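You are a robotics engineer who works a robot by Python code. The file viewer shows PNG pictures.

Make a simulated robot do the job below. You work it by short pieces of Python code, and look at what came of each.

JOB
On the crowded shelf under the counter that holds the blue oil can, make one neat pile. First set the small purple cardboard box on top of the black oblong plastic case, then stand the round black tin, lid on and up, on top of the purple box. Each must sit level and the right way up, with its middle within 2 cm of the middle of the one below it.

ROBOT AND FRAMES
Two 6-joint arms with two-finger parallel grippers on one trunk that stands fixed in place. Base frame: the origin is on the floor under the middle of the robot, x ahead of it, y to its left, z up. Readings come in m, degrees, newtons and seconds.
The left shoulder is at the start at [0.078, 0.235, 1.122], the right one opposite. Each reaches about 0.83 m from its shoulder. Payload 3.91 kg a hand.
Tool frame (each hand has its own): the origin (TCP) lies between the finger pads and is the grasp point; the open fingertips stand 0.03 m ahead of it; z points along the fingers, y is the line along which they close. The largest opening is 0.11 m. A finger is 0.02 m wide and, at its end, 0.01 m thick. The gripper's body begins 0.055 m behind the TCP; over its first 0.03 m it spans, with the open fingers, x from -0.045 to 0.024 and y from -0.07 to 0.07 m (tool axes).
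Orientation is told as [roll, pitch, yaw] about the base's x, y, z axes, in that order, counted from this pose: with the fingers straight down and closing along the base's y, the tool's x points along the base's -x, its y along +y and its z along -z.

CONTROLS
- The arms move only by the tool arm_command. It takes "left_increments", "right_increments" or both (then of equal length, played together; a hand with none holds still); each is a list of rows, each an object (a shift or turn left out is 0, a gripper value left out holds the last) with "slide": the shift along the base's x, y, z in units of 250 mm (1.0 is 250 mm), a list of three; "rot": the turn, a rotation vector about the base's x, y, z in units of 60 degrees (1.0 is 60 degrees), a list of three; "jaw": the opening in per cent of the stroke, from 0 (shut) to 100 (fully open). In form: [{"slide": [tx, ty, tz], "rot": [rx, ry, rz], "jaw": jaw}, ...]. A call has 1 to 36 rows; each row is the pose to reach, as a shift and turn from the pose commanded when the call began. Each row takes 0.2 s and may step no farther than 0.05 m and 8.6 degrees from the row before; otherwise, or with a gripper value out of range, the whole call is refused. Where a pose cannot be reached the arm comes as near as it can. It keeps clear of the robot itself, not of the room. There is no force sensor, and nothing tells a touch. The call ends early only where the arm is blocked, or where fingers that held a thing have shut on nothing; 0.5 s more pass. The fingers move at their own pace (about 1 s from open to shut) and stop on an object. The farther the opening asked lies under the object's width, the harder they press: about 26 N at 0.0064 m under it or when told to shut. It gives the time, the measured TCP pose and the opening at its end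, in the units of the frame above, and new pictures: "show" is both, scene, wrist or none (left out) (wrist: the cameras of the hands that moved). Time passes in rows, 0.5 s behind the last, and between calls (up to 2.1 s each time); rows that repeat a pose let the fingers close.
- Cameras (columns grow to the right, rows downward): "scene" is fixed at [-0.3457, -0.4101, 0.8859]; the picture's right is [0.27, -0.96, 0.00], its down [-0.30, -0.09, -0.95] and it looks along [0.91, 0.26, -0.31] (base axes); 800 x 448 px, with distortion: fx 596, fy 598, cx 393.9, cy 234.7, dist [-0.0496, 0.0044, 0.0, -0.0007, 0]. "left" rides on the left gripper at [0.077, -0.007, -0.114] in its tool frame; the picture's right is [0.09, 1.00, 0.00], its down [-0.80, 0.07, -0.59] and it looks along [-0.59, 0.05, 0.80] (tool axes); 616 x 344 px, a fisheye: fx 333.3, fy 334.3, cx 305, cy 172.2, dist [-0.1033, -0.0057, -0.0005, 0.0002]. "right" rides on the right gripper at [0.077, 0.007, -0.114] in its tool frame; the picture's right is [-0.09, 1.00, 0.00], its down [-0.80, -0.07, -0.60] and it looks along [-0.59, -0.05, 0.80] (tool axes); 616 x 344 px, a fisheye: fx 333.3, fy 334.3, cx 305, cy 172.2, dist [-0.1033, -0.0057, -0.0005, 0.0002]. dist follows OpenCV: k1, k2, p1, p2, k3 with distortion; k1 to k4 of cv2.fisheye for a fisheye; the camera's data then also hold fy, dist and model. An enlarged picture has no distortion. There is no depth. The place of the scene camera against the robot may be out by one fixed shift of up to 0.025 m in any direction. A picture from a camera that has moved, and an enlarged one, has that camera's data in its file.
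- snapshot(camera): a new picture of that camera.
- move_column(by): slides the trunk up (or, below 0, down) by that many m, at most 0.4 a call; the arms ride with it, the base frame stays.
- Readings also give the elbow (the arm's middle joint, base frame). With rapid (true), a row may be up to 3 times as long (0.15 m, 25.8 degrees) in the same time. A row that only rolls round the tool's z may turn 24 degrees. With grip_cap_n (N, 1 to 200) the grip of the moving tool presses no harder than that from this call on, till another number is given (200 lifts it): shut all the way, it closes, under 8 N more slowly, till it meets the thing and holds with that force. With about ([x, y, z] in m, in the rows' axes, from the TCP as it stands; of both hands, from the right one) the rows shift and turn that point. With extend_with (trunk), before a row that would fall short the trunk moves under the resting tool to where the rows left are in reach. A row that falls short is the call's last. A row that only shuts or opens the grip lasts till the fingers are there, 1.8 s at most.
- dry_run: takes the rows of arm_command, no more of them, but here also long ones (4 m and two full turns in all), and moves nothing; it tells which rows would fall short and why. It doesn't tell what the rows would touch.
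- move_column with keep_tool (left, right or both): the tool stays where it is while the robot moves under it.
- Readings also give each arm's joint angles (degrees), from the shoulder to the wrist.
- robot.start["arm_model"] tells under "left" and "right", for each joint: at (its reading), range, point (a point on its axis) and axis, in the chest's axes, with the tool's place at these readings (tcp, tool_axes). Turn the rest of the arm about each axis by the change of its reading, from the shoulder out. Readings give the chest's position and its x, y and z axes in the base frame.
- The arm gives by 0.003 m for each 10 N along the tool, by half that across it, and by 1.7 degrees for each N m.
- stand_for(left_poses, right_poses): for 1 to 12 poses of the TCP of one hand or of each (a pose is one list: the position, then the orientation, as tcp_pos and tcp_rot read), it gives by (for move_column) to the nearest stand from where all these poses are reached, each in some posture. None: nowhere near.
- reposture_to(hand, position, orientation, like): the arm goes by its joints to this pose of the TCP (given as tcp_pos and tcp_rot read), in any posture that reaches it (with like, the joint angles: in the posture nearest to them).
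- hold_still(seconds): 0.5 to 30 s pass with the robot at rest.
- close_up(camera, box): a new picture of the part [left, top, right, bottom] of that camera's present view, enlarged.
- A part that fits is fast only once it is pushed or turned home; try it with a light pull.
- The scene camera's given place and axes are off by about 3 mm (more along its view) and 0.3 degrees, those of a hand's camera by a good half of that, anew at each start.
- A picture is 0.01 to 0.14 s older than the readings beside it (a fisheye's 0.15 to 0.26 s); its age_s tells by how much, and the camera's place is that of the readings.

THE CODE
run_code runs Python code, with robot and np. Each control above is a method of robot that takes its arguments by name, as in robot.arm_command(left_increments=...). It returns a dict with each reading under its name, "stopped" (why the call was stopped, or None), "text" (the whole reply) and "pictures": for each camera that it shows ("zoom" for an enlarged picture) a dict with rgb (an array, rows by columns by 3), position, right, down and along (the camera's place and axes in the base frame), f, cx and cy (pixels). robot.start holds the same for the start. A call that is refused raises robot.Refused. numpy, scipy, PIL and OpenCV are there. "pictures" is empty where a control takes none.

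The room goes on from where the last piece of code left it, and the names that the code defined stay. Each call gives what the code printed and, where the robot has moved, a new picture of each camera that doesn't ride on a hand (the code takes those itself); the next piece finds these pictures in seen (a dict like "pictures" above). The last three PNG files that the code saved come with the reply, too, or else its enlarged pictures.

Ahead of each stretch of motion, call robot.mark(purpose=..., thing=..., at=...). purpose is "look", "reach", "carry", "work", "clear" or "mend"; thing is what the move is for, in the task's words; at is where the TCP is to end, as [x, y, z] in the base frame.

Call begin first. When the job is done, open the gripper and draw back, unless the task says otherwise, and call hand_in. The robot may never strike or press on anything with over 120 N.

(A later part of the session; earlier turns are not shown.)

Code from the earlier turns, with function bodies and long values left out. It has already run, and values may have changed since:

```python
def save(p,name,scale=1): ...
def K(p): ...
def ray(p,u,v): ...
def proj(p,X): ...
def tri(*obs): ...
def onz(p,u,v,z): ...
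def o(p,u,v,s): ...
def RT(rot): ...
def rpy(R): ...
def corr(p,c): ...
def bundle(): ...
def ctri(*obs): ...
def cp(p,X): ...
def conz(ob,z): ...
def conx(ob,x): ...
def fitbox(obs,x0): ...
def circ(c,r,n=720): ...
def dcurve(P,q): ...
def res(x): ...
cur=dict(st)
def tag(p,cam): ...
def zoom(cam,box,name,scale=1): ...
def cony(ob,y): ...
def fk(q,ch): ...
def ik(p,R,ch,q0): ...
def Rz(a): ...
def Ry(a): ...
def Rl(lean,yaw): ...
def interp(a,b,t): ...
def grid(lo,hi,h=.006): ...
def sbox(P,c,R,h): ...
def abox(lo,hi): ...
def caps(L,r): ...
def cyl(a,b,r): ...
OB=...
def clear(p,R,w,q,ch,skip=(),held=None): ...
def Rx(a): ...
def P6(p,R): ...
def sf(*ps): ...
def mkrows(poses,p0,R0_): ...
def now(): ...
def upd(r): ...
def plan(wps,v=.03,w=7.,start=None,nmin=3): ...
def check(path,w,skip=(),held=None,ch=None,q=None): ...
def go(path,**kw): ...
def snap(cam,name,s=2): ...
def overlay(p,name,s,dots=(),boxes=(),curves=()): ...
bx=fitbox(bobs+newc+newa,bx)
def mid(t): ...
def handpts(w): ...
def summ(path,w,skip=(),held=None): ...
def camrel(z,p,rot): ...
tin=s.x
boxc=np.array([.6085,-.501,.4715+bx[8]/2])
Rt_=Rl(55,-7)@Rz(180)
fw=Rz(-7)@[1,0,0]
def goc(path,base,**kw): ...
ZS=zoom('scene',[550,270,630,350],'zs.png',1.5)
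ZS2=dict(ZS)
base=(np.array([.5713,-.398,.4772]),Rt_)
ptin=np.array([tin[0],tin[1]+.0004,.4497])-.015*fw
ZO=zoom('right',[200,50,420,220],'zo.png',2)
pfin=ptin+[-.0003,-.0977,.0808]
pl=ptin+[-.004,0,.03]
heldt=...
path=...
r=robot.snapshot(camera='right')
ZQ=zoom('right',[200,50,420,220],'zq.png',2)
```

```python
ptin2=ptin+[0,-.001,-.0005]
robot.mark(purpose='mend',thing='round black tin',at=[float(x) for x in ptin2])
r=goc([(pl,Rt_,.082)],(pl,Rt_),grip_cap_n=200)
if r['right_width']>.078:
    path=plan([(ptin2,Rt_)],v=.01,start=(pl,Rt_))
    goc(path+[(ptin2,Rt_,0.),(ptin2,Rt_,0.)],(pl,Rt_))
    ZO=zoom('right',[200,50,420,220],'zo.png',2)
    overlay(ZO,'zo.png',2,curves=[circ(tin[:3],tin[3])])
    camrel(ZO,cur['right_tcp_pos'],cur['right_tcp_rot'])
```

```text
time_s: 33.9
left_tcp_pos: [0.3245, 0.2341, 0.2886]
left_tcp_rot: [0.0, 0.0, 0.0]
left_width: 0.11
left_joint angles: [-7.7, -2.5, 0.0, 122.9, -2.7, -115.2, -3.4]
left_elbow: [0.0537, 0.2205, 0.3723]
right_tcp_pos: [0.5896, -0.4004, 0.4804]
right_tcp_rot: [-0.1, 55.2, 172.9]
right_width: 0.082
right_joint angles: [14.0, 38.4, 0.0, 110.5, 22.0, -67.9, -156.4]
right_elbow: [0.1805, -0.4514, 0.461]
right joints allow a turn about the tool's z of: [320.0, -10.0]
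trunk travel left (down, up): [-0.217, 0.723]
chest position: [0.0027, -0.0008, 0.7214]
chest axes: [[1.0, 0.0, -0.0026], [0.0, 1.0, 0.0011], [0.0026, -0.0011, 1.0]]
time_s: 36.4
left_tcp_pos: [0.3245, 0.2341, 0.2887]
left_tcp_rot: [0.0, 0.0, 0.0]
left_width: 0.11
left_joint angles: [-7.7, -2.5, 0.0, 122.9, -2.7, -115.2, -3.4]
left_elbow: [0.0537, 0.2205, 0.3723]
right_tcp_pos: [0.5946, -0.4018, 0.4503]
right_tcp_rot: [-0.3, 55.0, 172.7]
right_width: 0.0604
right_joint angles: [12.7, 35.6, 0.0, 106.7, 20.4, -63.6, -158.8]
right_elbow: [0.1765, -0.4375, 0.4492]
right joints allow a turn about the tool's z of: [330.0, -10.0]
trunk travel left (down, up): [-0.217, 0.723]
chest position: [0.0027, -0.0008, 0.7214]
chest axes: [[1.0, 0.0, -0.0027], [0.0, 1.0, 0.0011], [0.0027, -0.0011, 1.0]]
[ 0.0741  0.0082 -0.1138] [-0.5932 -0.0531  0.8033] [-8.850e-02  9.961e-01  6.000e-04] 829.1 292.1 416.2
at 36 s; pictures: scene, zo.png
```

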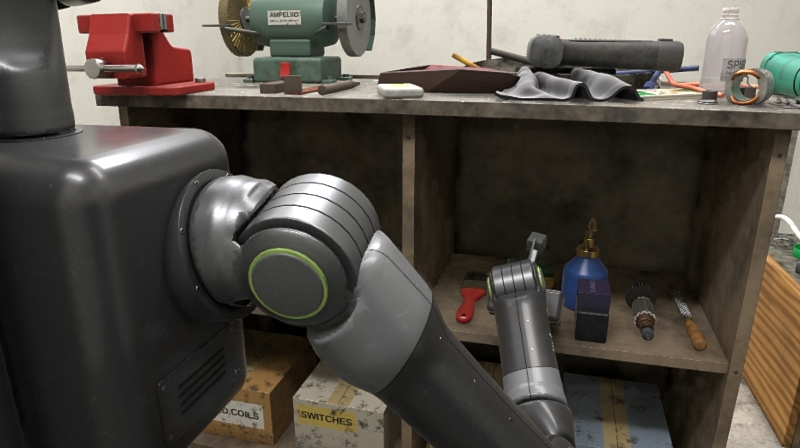

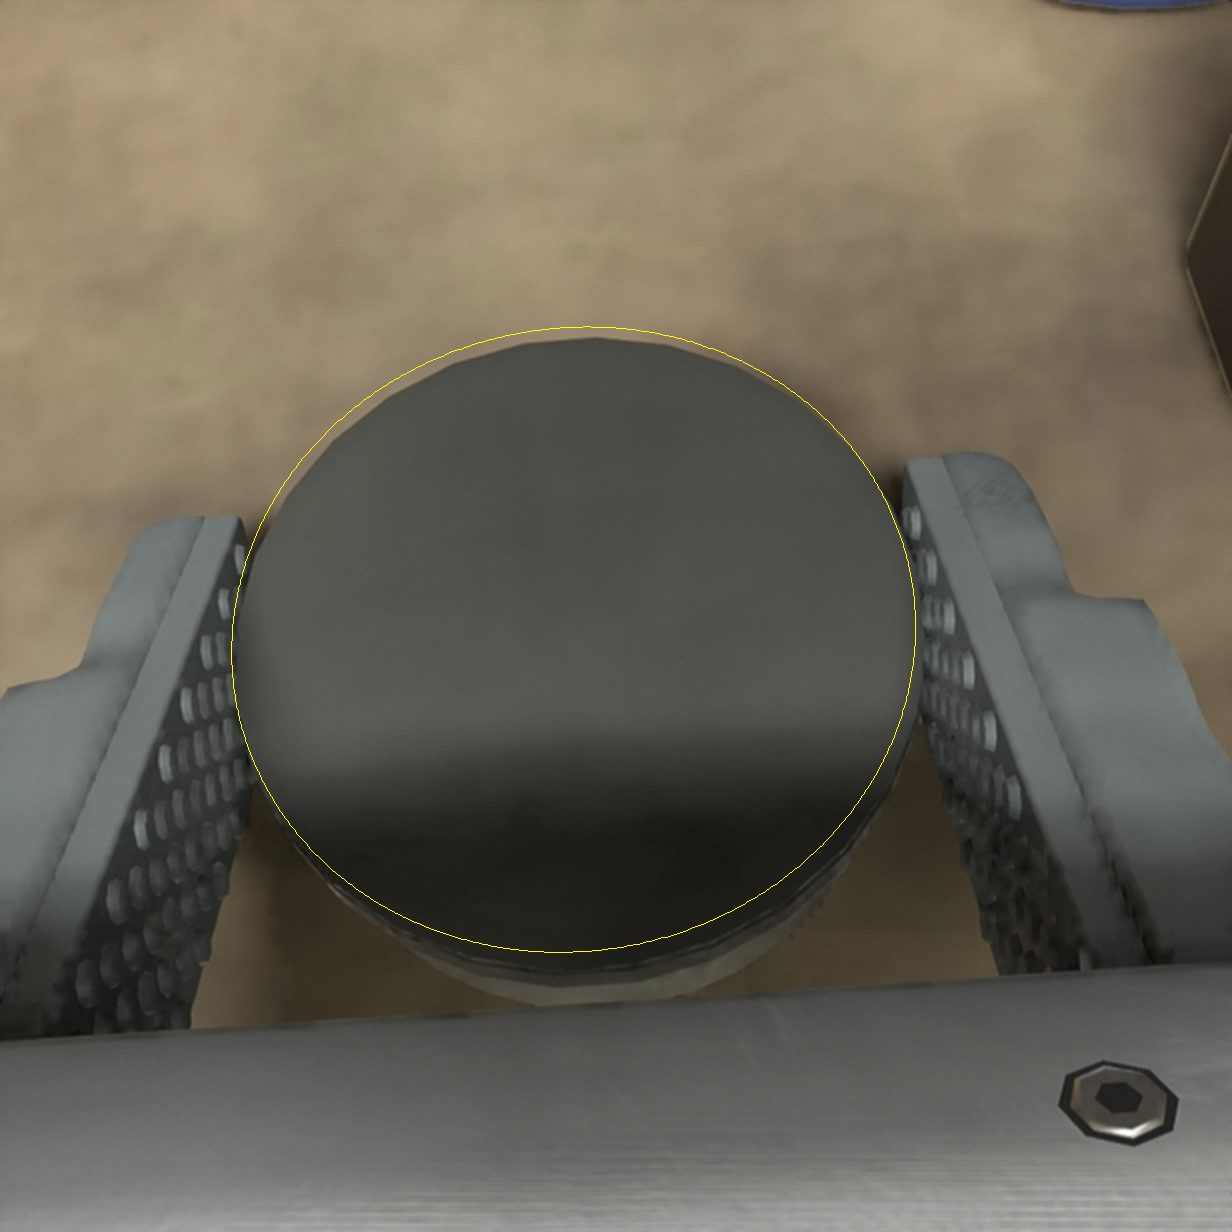

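```python
pfin=ptin2+[.001,-.0968,.0808]
robot.mark(purpose='carry',thing='round black tin',at=[float(x) for x in pfin])
pl=ptin2+[-.004,0,.03]
goc(plan([(pl,Rt_)],v=.012,start=(ptin2,Rt_)),(ptin2,Rt_))
ZP=zoom('right',[200,50,420,220],'zp.png',2)
```

```text
time_s: 37.5
left_tcp_pos: [0.3245, 0.2341, 0.2886]
left_tcp_rot: [0.0, 0.0, 0.0]
left_width: 0.11
left_joint angles: [-7.7, -2.5, 0.0, 122.9, -2.7, -115.2, -3.4]
left_elbow: [0.0537, 0.2205, 0.3723]
right_tcp_pos: [0.5914, -0.4024, 0.4799]
right_tcp_rot: [-0.4, 54.9, 172.6]
right_width: 0.0604
right_joint angles: [14.2, 38.6, 0.0, 110.2, 22.5, -68.1, -156.4]
right_elbow: [0.1814, -0.4511, 0.4646]
right joints allow a turn about the tool's z of: [320.0, -10.0]
trunk travel left (down, up): [-0.217, 0.723]
chest position: [0.0027, -0.0008, 0.7214]
chest axes: [[1.0, 0.0, -0.0027], [0.0, 1.0, 0.0011], [0.0027, -0.0011, 1.0]]
at 38 s; pictures: scene, zp.png
```

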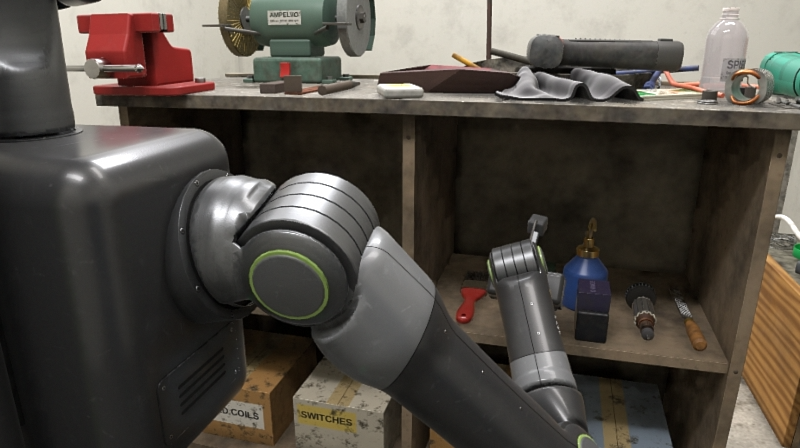

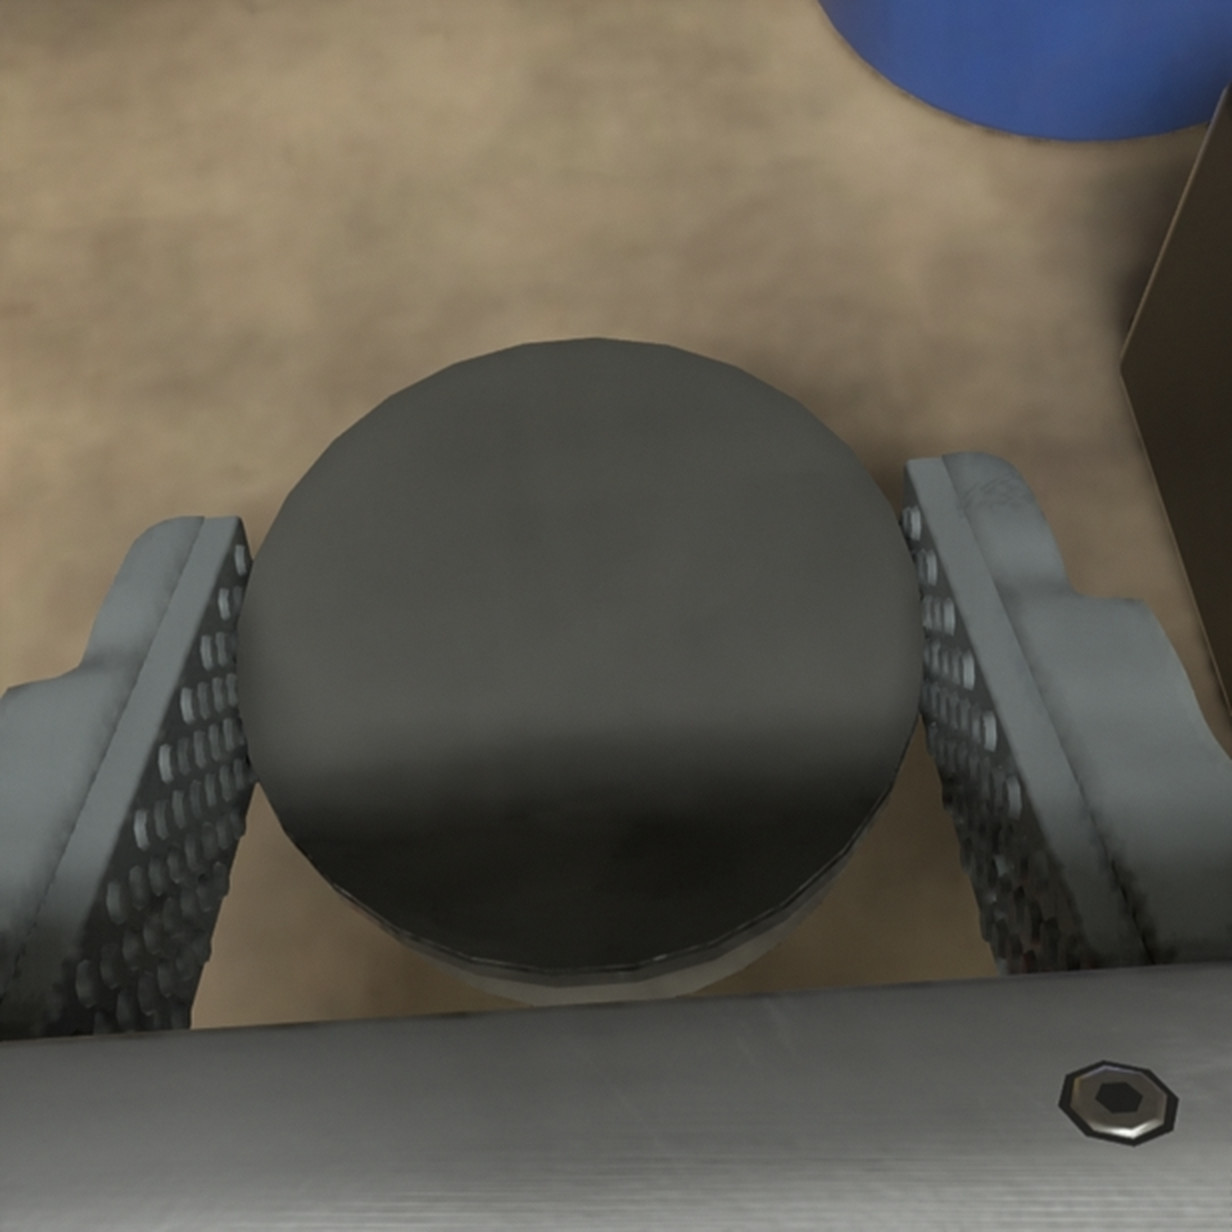

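```python
robot.mark(purpose='carry',thing='round black tin',at=[float(x) for x in pfin])
ph=pfin+[0,0,.007]
path=plan([(ptin2+[-.01,-.003,.082],Rt_),(ptin2+[-.01,-.04,.099],Rt_),(pfin+[-.004,.012,.016],Rt_),(ph,Rt_)],v=.018,start=(pl,Rt_))
path+=[(pfin+[0,0,.004],Rt_),(pfin+[0,0,.0015],Rt_),(pfin+[0,0,.0002],Rt_)]
m=summ(path[:-3],.061,('tin',),heldt)
if m['box']>.005 and m['spout']>.02:
    goc(path,(pl,Rt_))
    ZR=zoom('right',[200,50,420,220],'zr.png',2)
    tinc=np.array([boxc[0],boxc[1],.5012+.0219])
    overlay(ZR,'zr.png',2,curves=[circ(tinc,tin[3])])
    camrel(ZR,cur['right_tcp_pos'],cur['right_tcp_rot'])
    ZS=zoom('scene',[550,255,630,335],'zs.png',1.5);ZS2=dict(ZS);ZS2['rgb']=(255*(ZS['rgb']/255.)**.6).astype(np.uint8)
    overlay(ZS2,'zs.png',1.5,boxes=[(boxc,Rz(90),bx[6:])],curves=[circ(tinc-[0,0,.0219],tin[4])])
```

```text
11 {'box': 0.007, 'case': 0.03, 'shelf': 0.035, 'brush': 0.047, 'can': 0.038, 'spout': 0.031, 'div': 0.11, 'top': 0.058, 'rot2': 0.073, 'rot1': 0.078, 'rot3': 0.092, 'file': 0.135, 'wall': 0.137} [  15.   59.    0.  101.   42.  -59. -157.]
time_s: 40.6
left_tcp_pos: [0.3245, 0.2342, 0.2887]
left_tcp_rot: [0.0, 0.0, 0.0]
left_width: 0.11
left_joint angles: [-7.7, -2.5, 0.0, 122.9, -2.6, -115.1, -3.3]
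left_elbow: [0.0537, 0.2205, 0.3723]
right_tcp_pos: [0.5953, -0.4983, 0.5307]
right_tcp_rot: [0.1, 55.5, 173.0]
right_width: 0.0604
right_joint angles: [14.5, 58.3, 0.0, 101.7, 41.0, -58.0, -156.2]
right_elbow: [0.1637, -0.5304, 0.5533]
right joints allow a turn about the tool's z of: [320.0, -10.0]
trunk travel left (down, up): [-0.217, 0.723]
chest position: [0.0026, -0.001, 0.7215]
chest axes: [[1.0, 0.0, -0.0025], [0.0, 1.0, 0.0014], [0.0025, -0.0014, 1.0]]
[ 0.0763  0.0072 -0.115 ] [-0.5928 -0.0517  0.8037] [-8.650e-02  9.963e-01  2.000e-04] 829.1 292.1 416.2
at 41 s; pictures: scene, zr.png, zs.png
```

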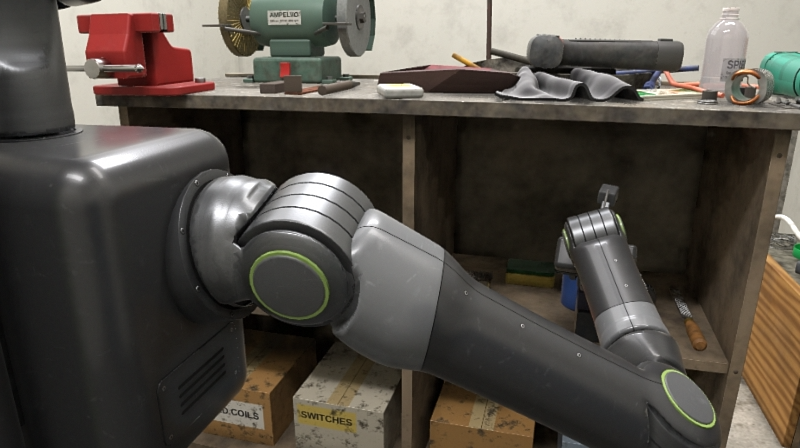

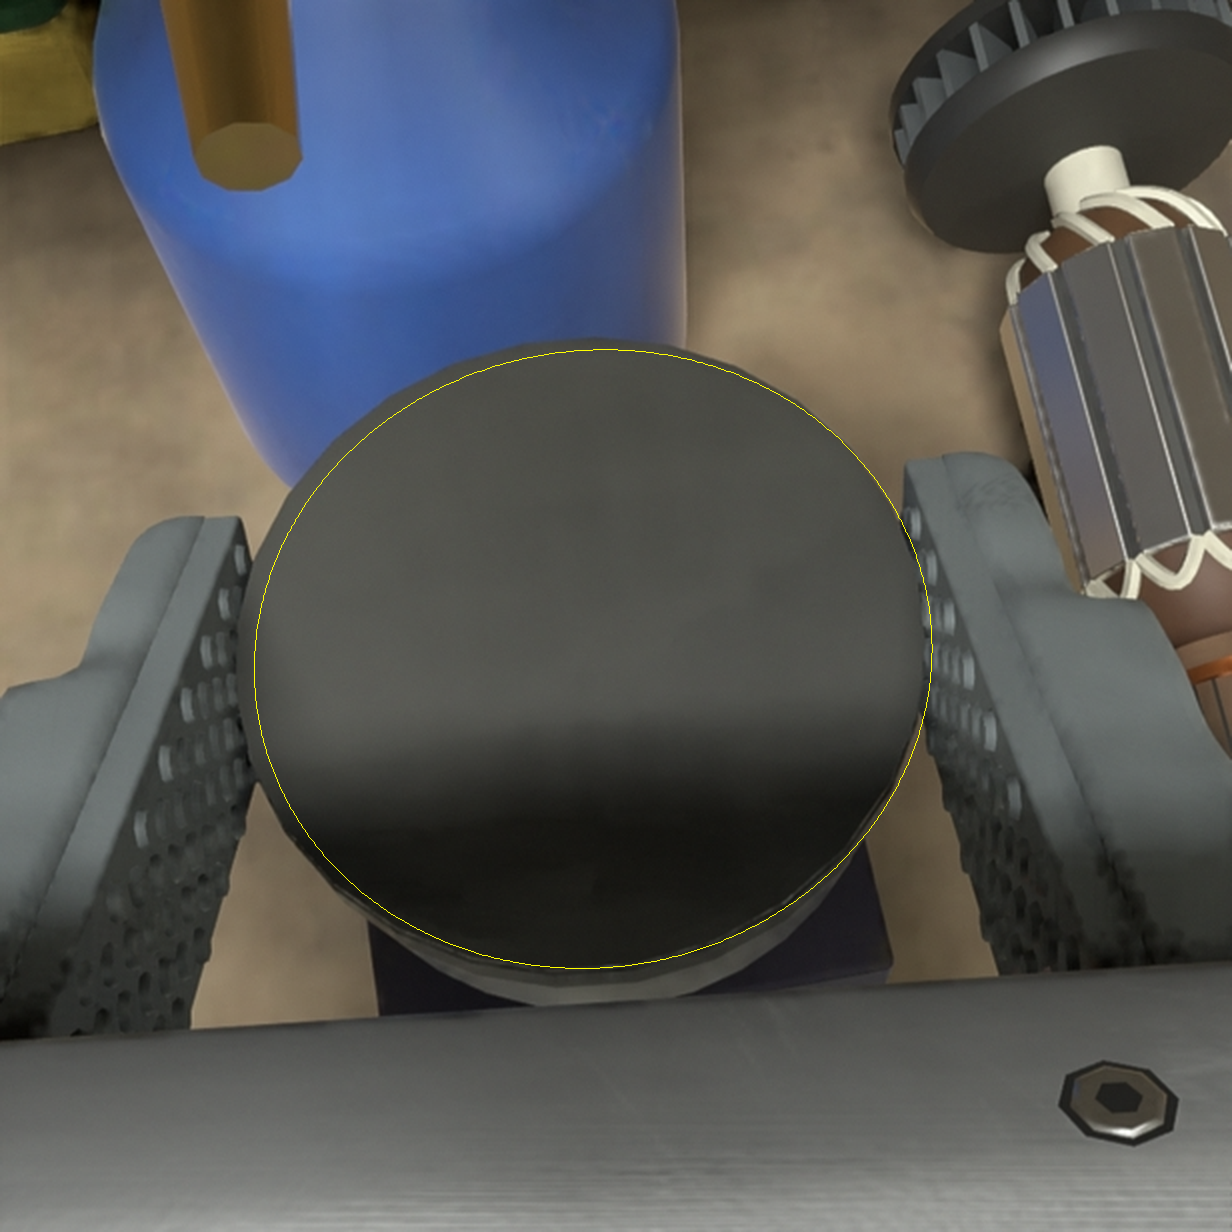

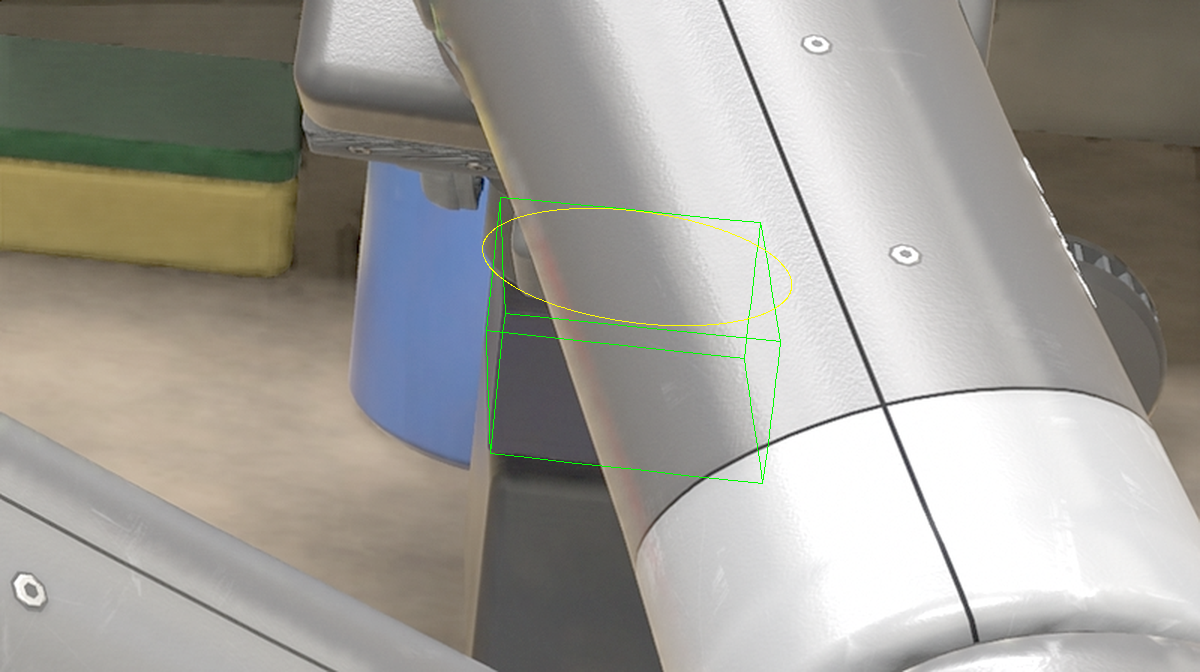

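```python
b=pfin+[0,0,.0002];pend=np.array([.475,-.42,.555])
path=plan([(b+[-.065,.008,.02],Rt_),(pend,Rt_)],v=.022,start=(b,Rt_))
OB['tin']=cyl(tinc-[0,0,.0219],tinc,.0306)
m=summ(path,.09)
t=robot.dry_run(right_increments=mkrows(path,b,Rt_))['text'];print(t)
if t.startswith('every') and m['tin']>.01:
    robot.mark(purpose='clear',thing='round black tin',at=[float(x) for x in pend])
    goc([(b,Rt_,.09)]+path,(b,Rt_))
    R5=snap('right','r5.png')
    ZS=zoom('scene',[545,250,645,350],'zs.png',1.5);ZS2=dict(ZS);ZS2['rgb']=(255*(ZS['rgb']/255.)**.7).astype(np.uint8)
    overlay(ZS2,'zs.png',1.5,curves=[circ(tinc,tin[3])])
    ZT=zoom('scene',[480,200,740,370],'zt.png',1)
```

```text
10 {'tin': 0.014, 'box': 0.02, 'spout': 0.038, 'case': 0.042, 'can': 0.058, 'rot2': 0.066, 'rot1': 0.068, 'top': 0.067, 'shelf': 0.087, 'rot3': 0.103, 'file': 0.12, 'wall': 0.137, 'brush': 0.127, 'div': 0.152} [  -4.   75.    0.  133.   33.  -62. -124.]
every row is in reach
time_s: 43.7
left_tcp_pos: [0.3245, 0.234, 0.2887]
left_tcp_rot: [0.0, 0.0, 0.0]
left_width: 0.11
left_joint angles: [-7.7, -2.5, 0.0, 122.8, -2.6, -115.1, -3.3]
left_elbow: [0.0537, 0.2205, 0.3723]
right_tcp_pos: [0.4751, -0.4197, 0.5565]
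right_tcp_rot: [0.0, 55.5, 172.9]
right_width: 0.0907
right_joint angles: [-3.2, 75.0, 0.0, 133.1, 32.9, -62.1, -123.6]
right_elbow: [0.0887, -0.5724, 0.6314]
right joints allow a turn about the tool's z of: [290.0, -40.0]
trunk travel left (down, up): [-0.217, 0.723]
chest position: [0.0023, -0.0011, 0.7215]
chest axes: [[1.0, 0.0, -0.0021], [0.0, 1.0, 0.0015], [0.0021, -0.0015, 1.0]]
at 44 s; pictures: scene, r5.png, zs.png, zt.png
```

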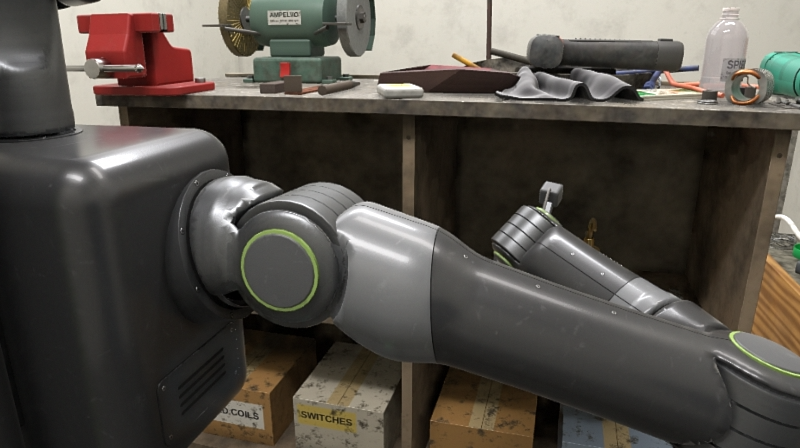

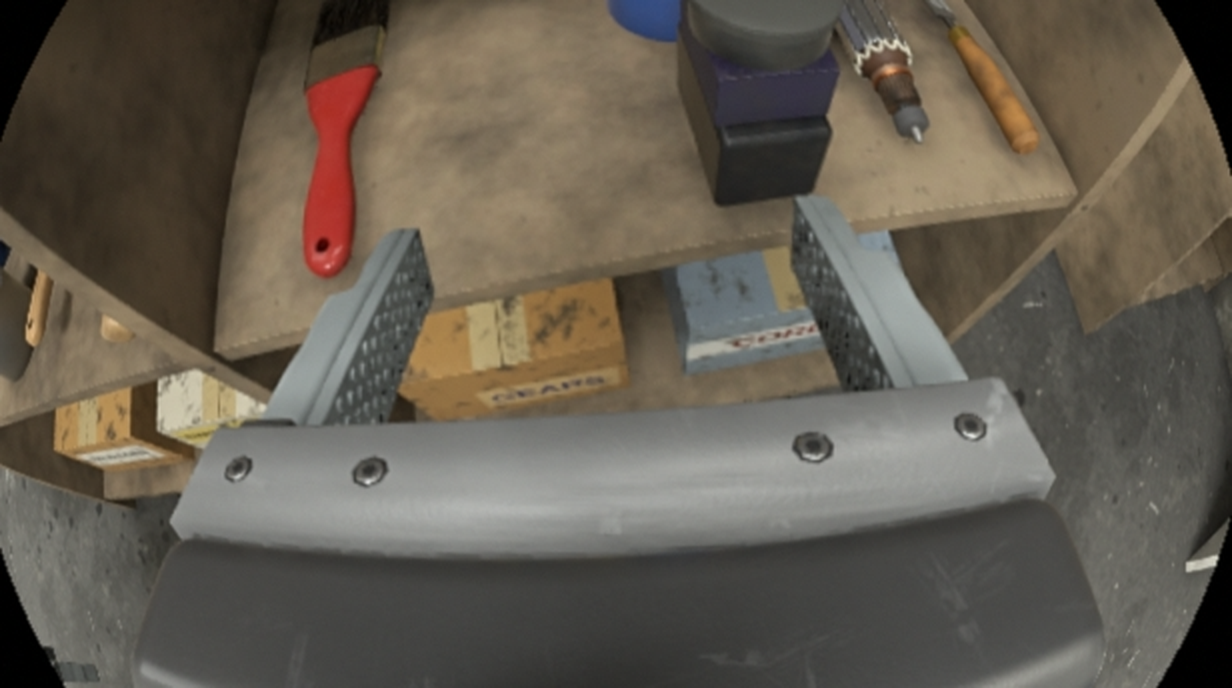

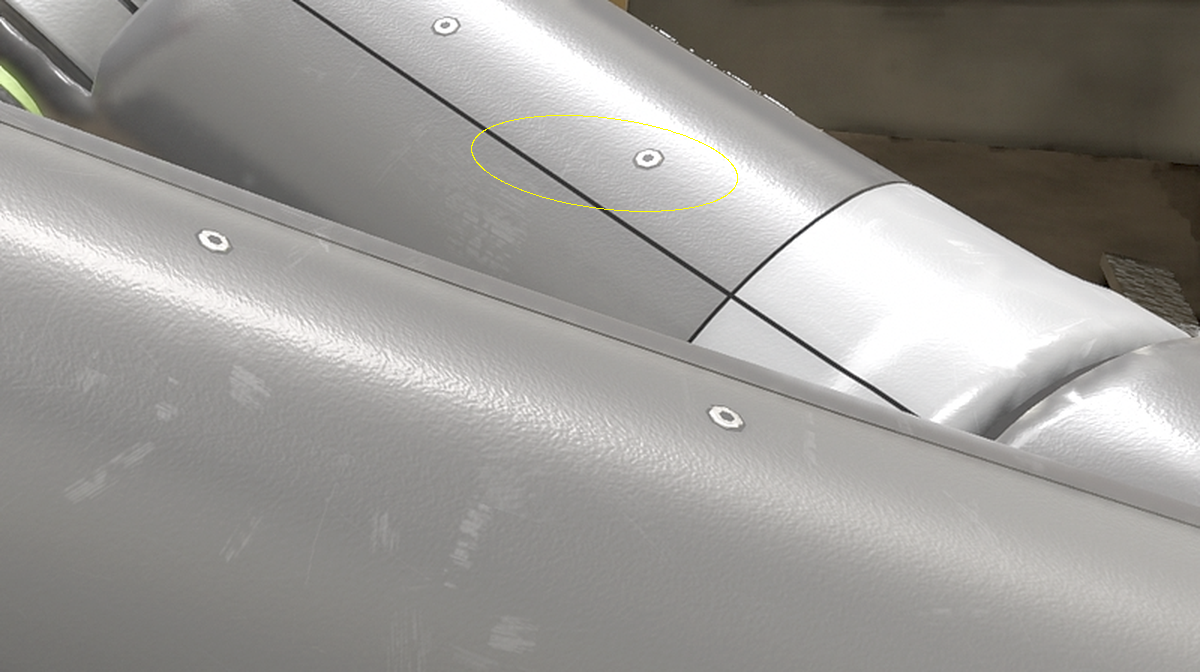

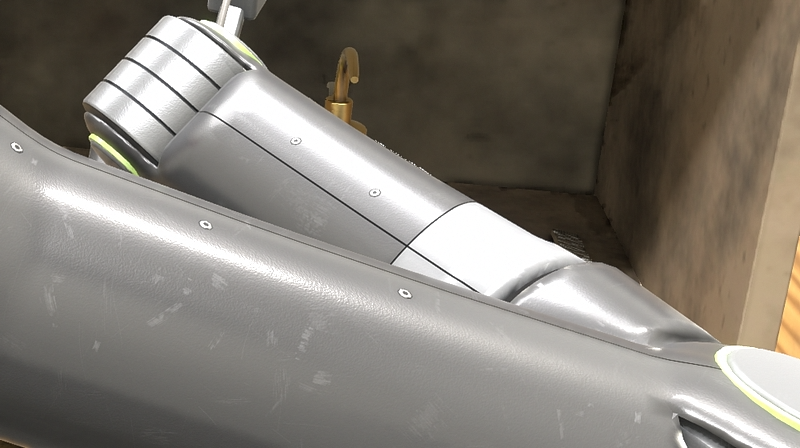

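```python
ZU=zoom('right',[320,0,440,110],'zu0.png',2)
overlay(ZU,'zu.png',2,boxes=[(boxc,Rz(90),bx[6:]),(np.array([.6085,-.501,.446]),np.eye(3),np.array([.079,.049,.051]))],curves=[circ(tinc,tin[3]),circ(tinc-[0,0,.0219],tin[4])])
```

```text
at 44 s; pictures: zu0.png, zu.png
```

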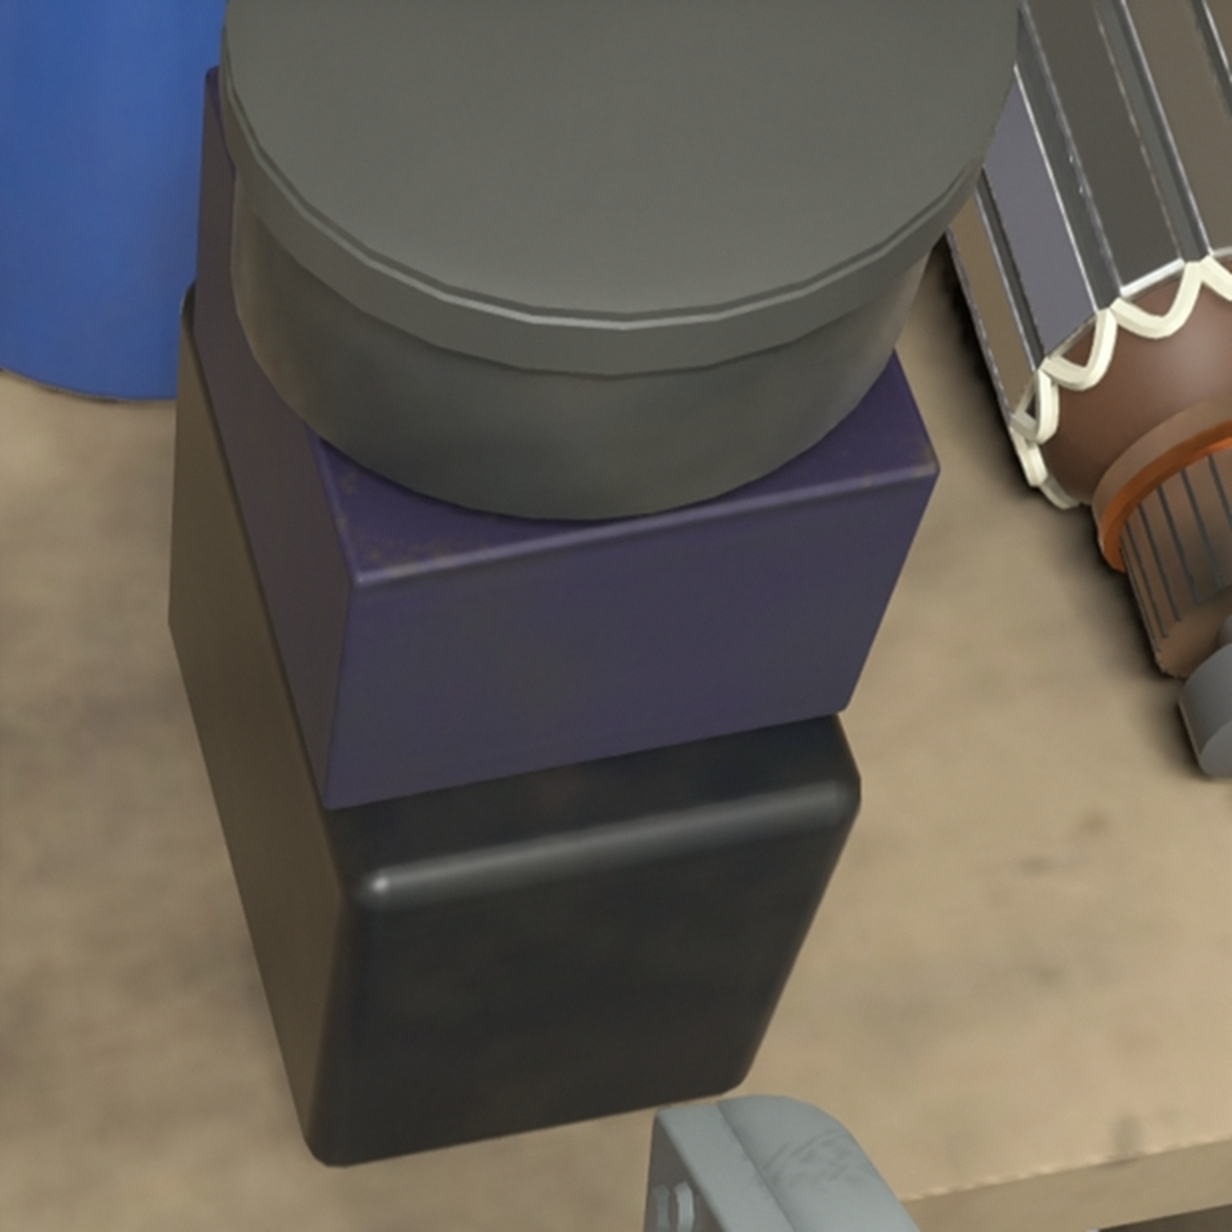

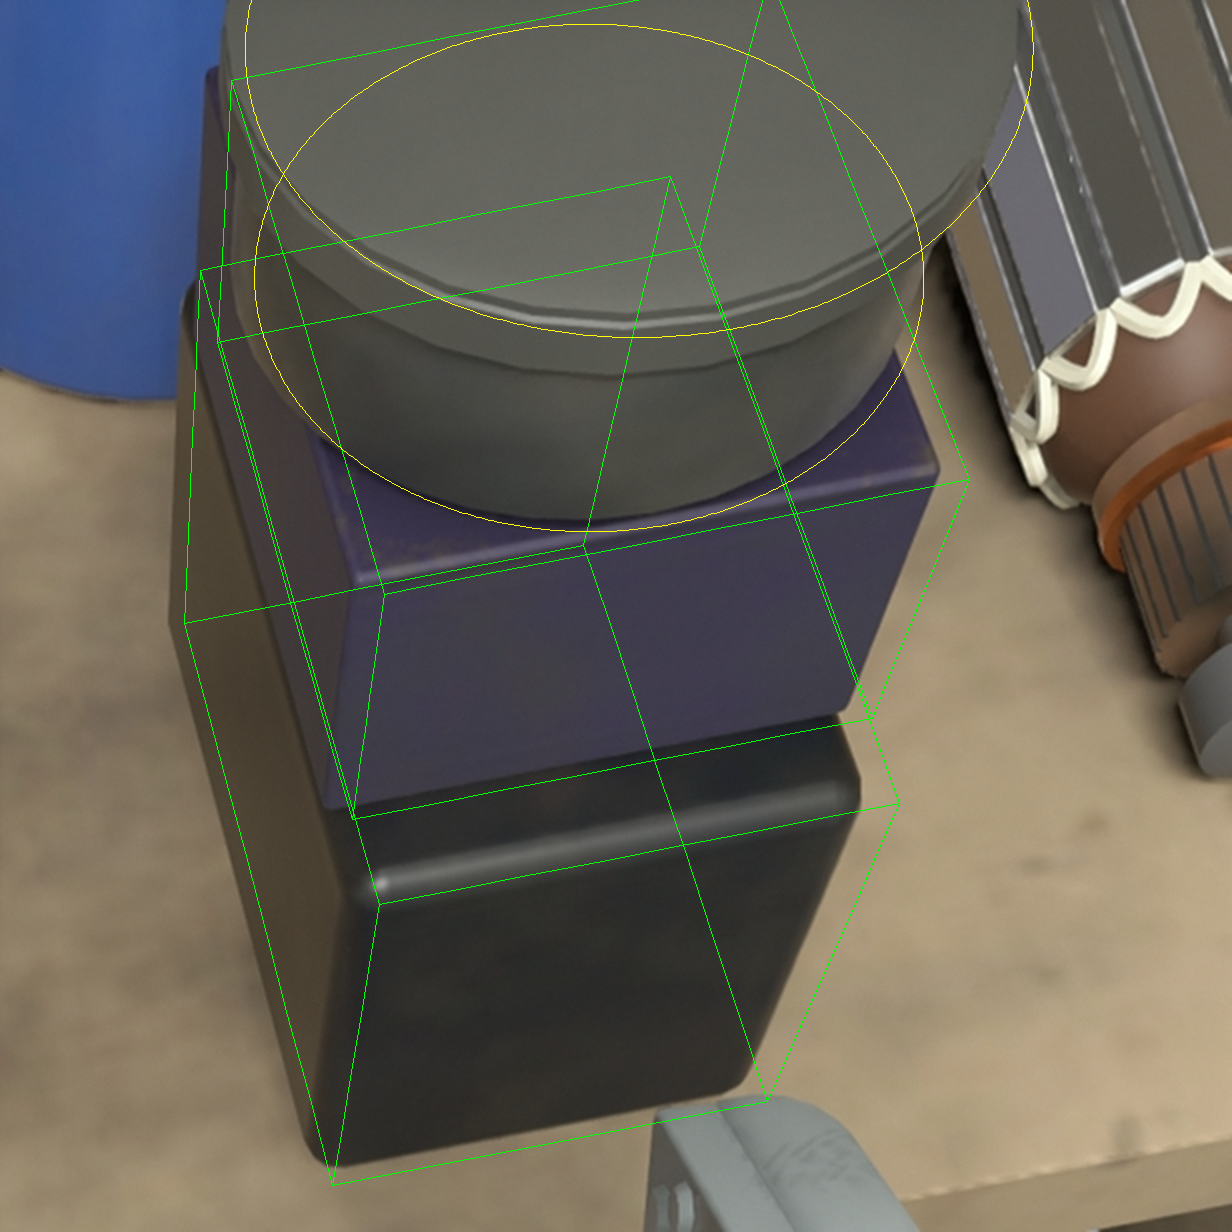

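Request:
hand_in()

```text
Handed in.
```

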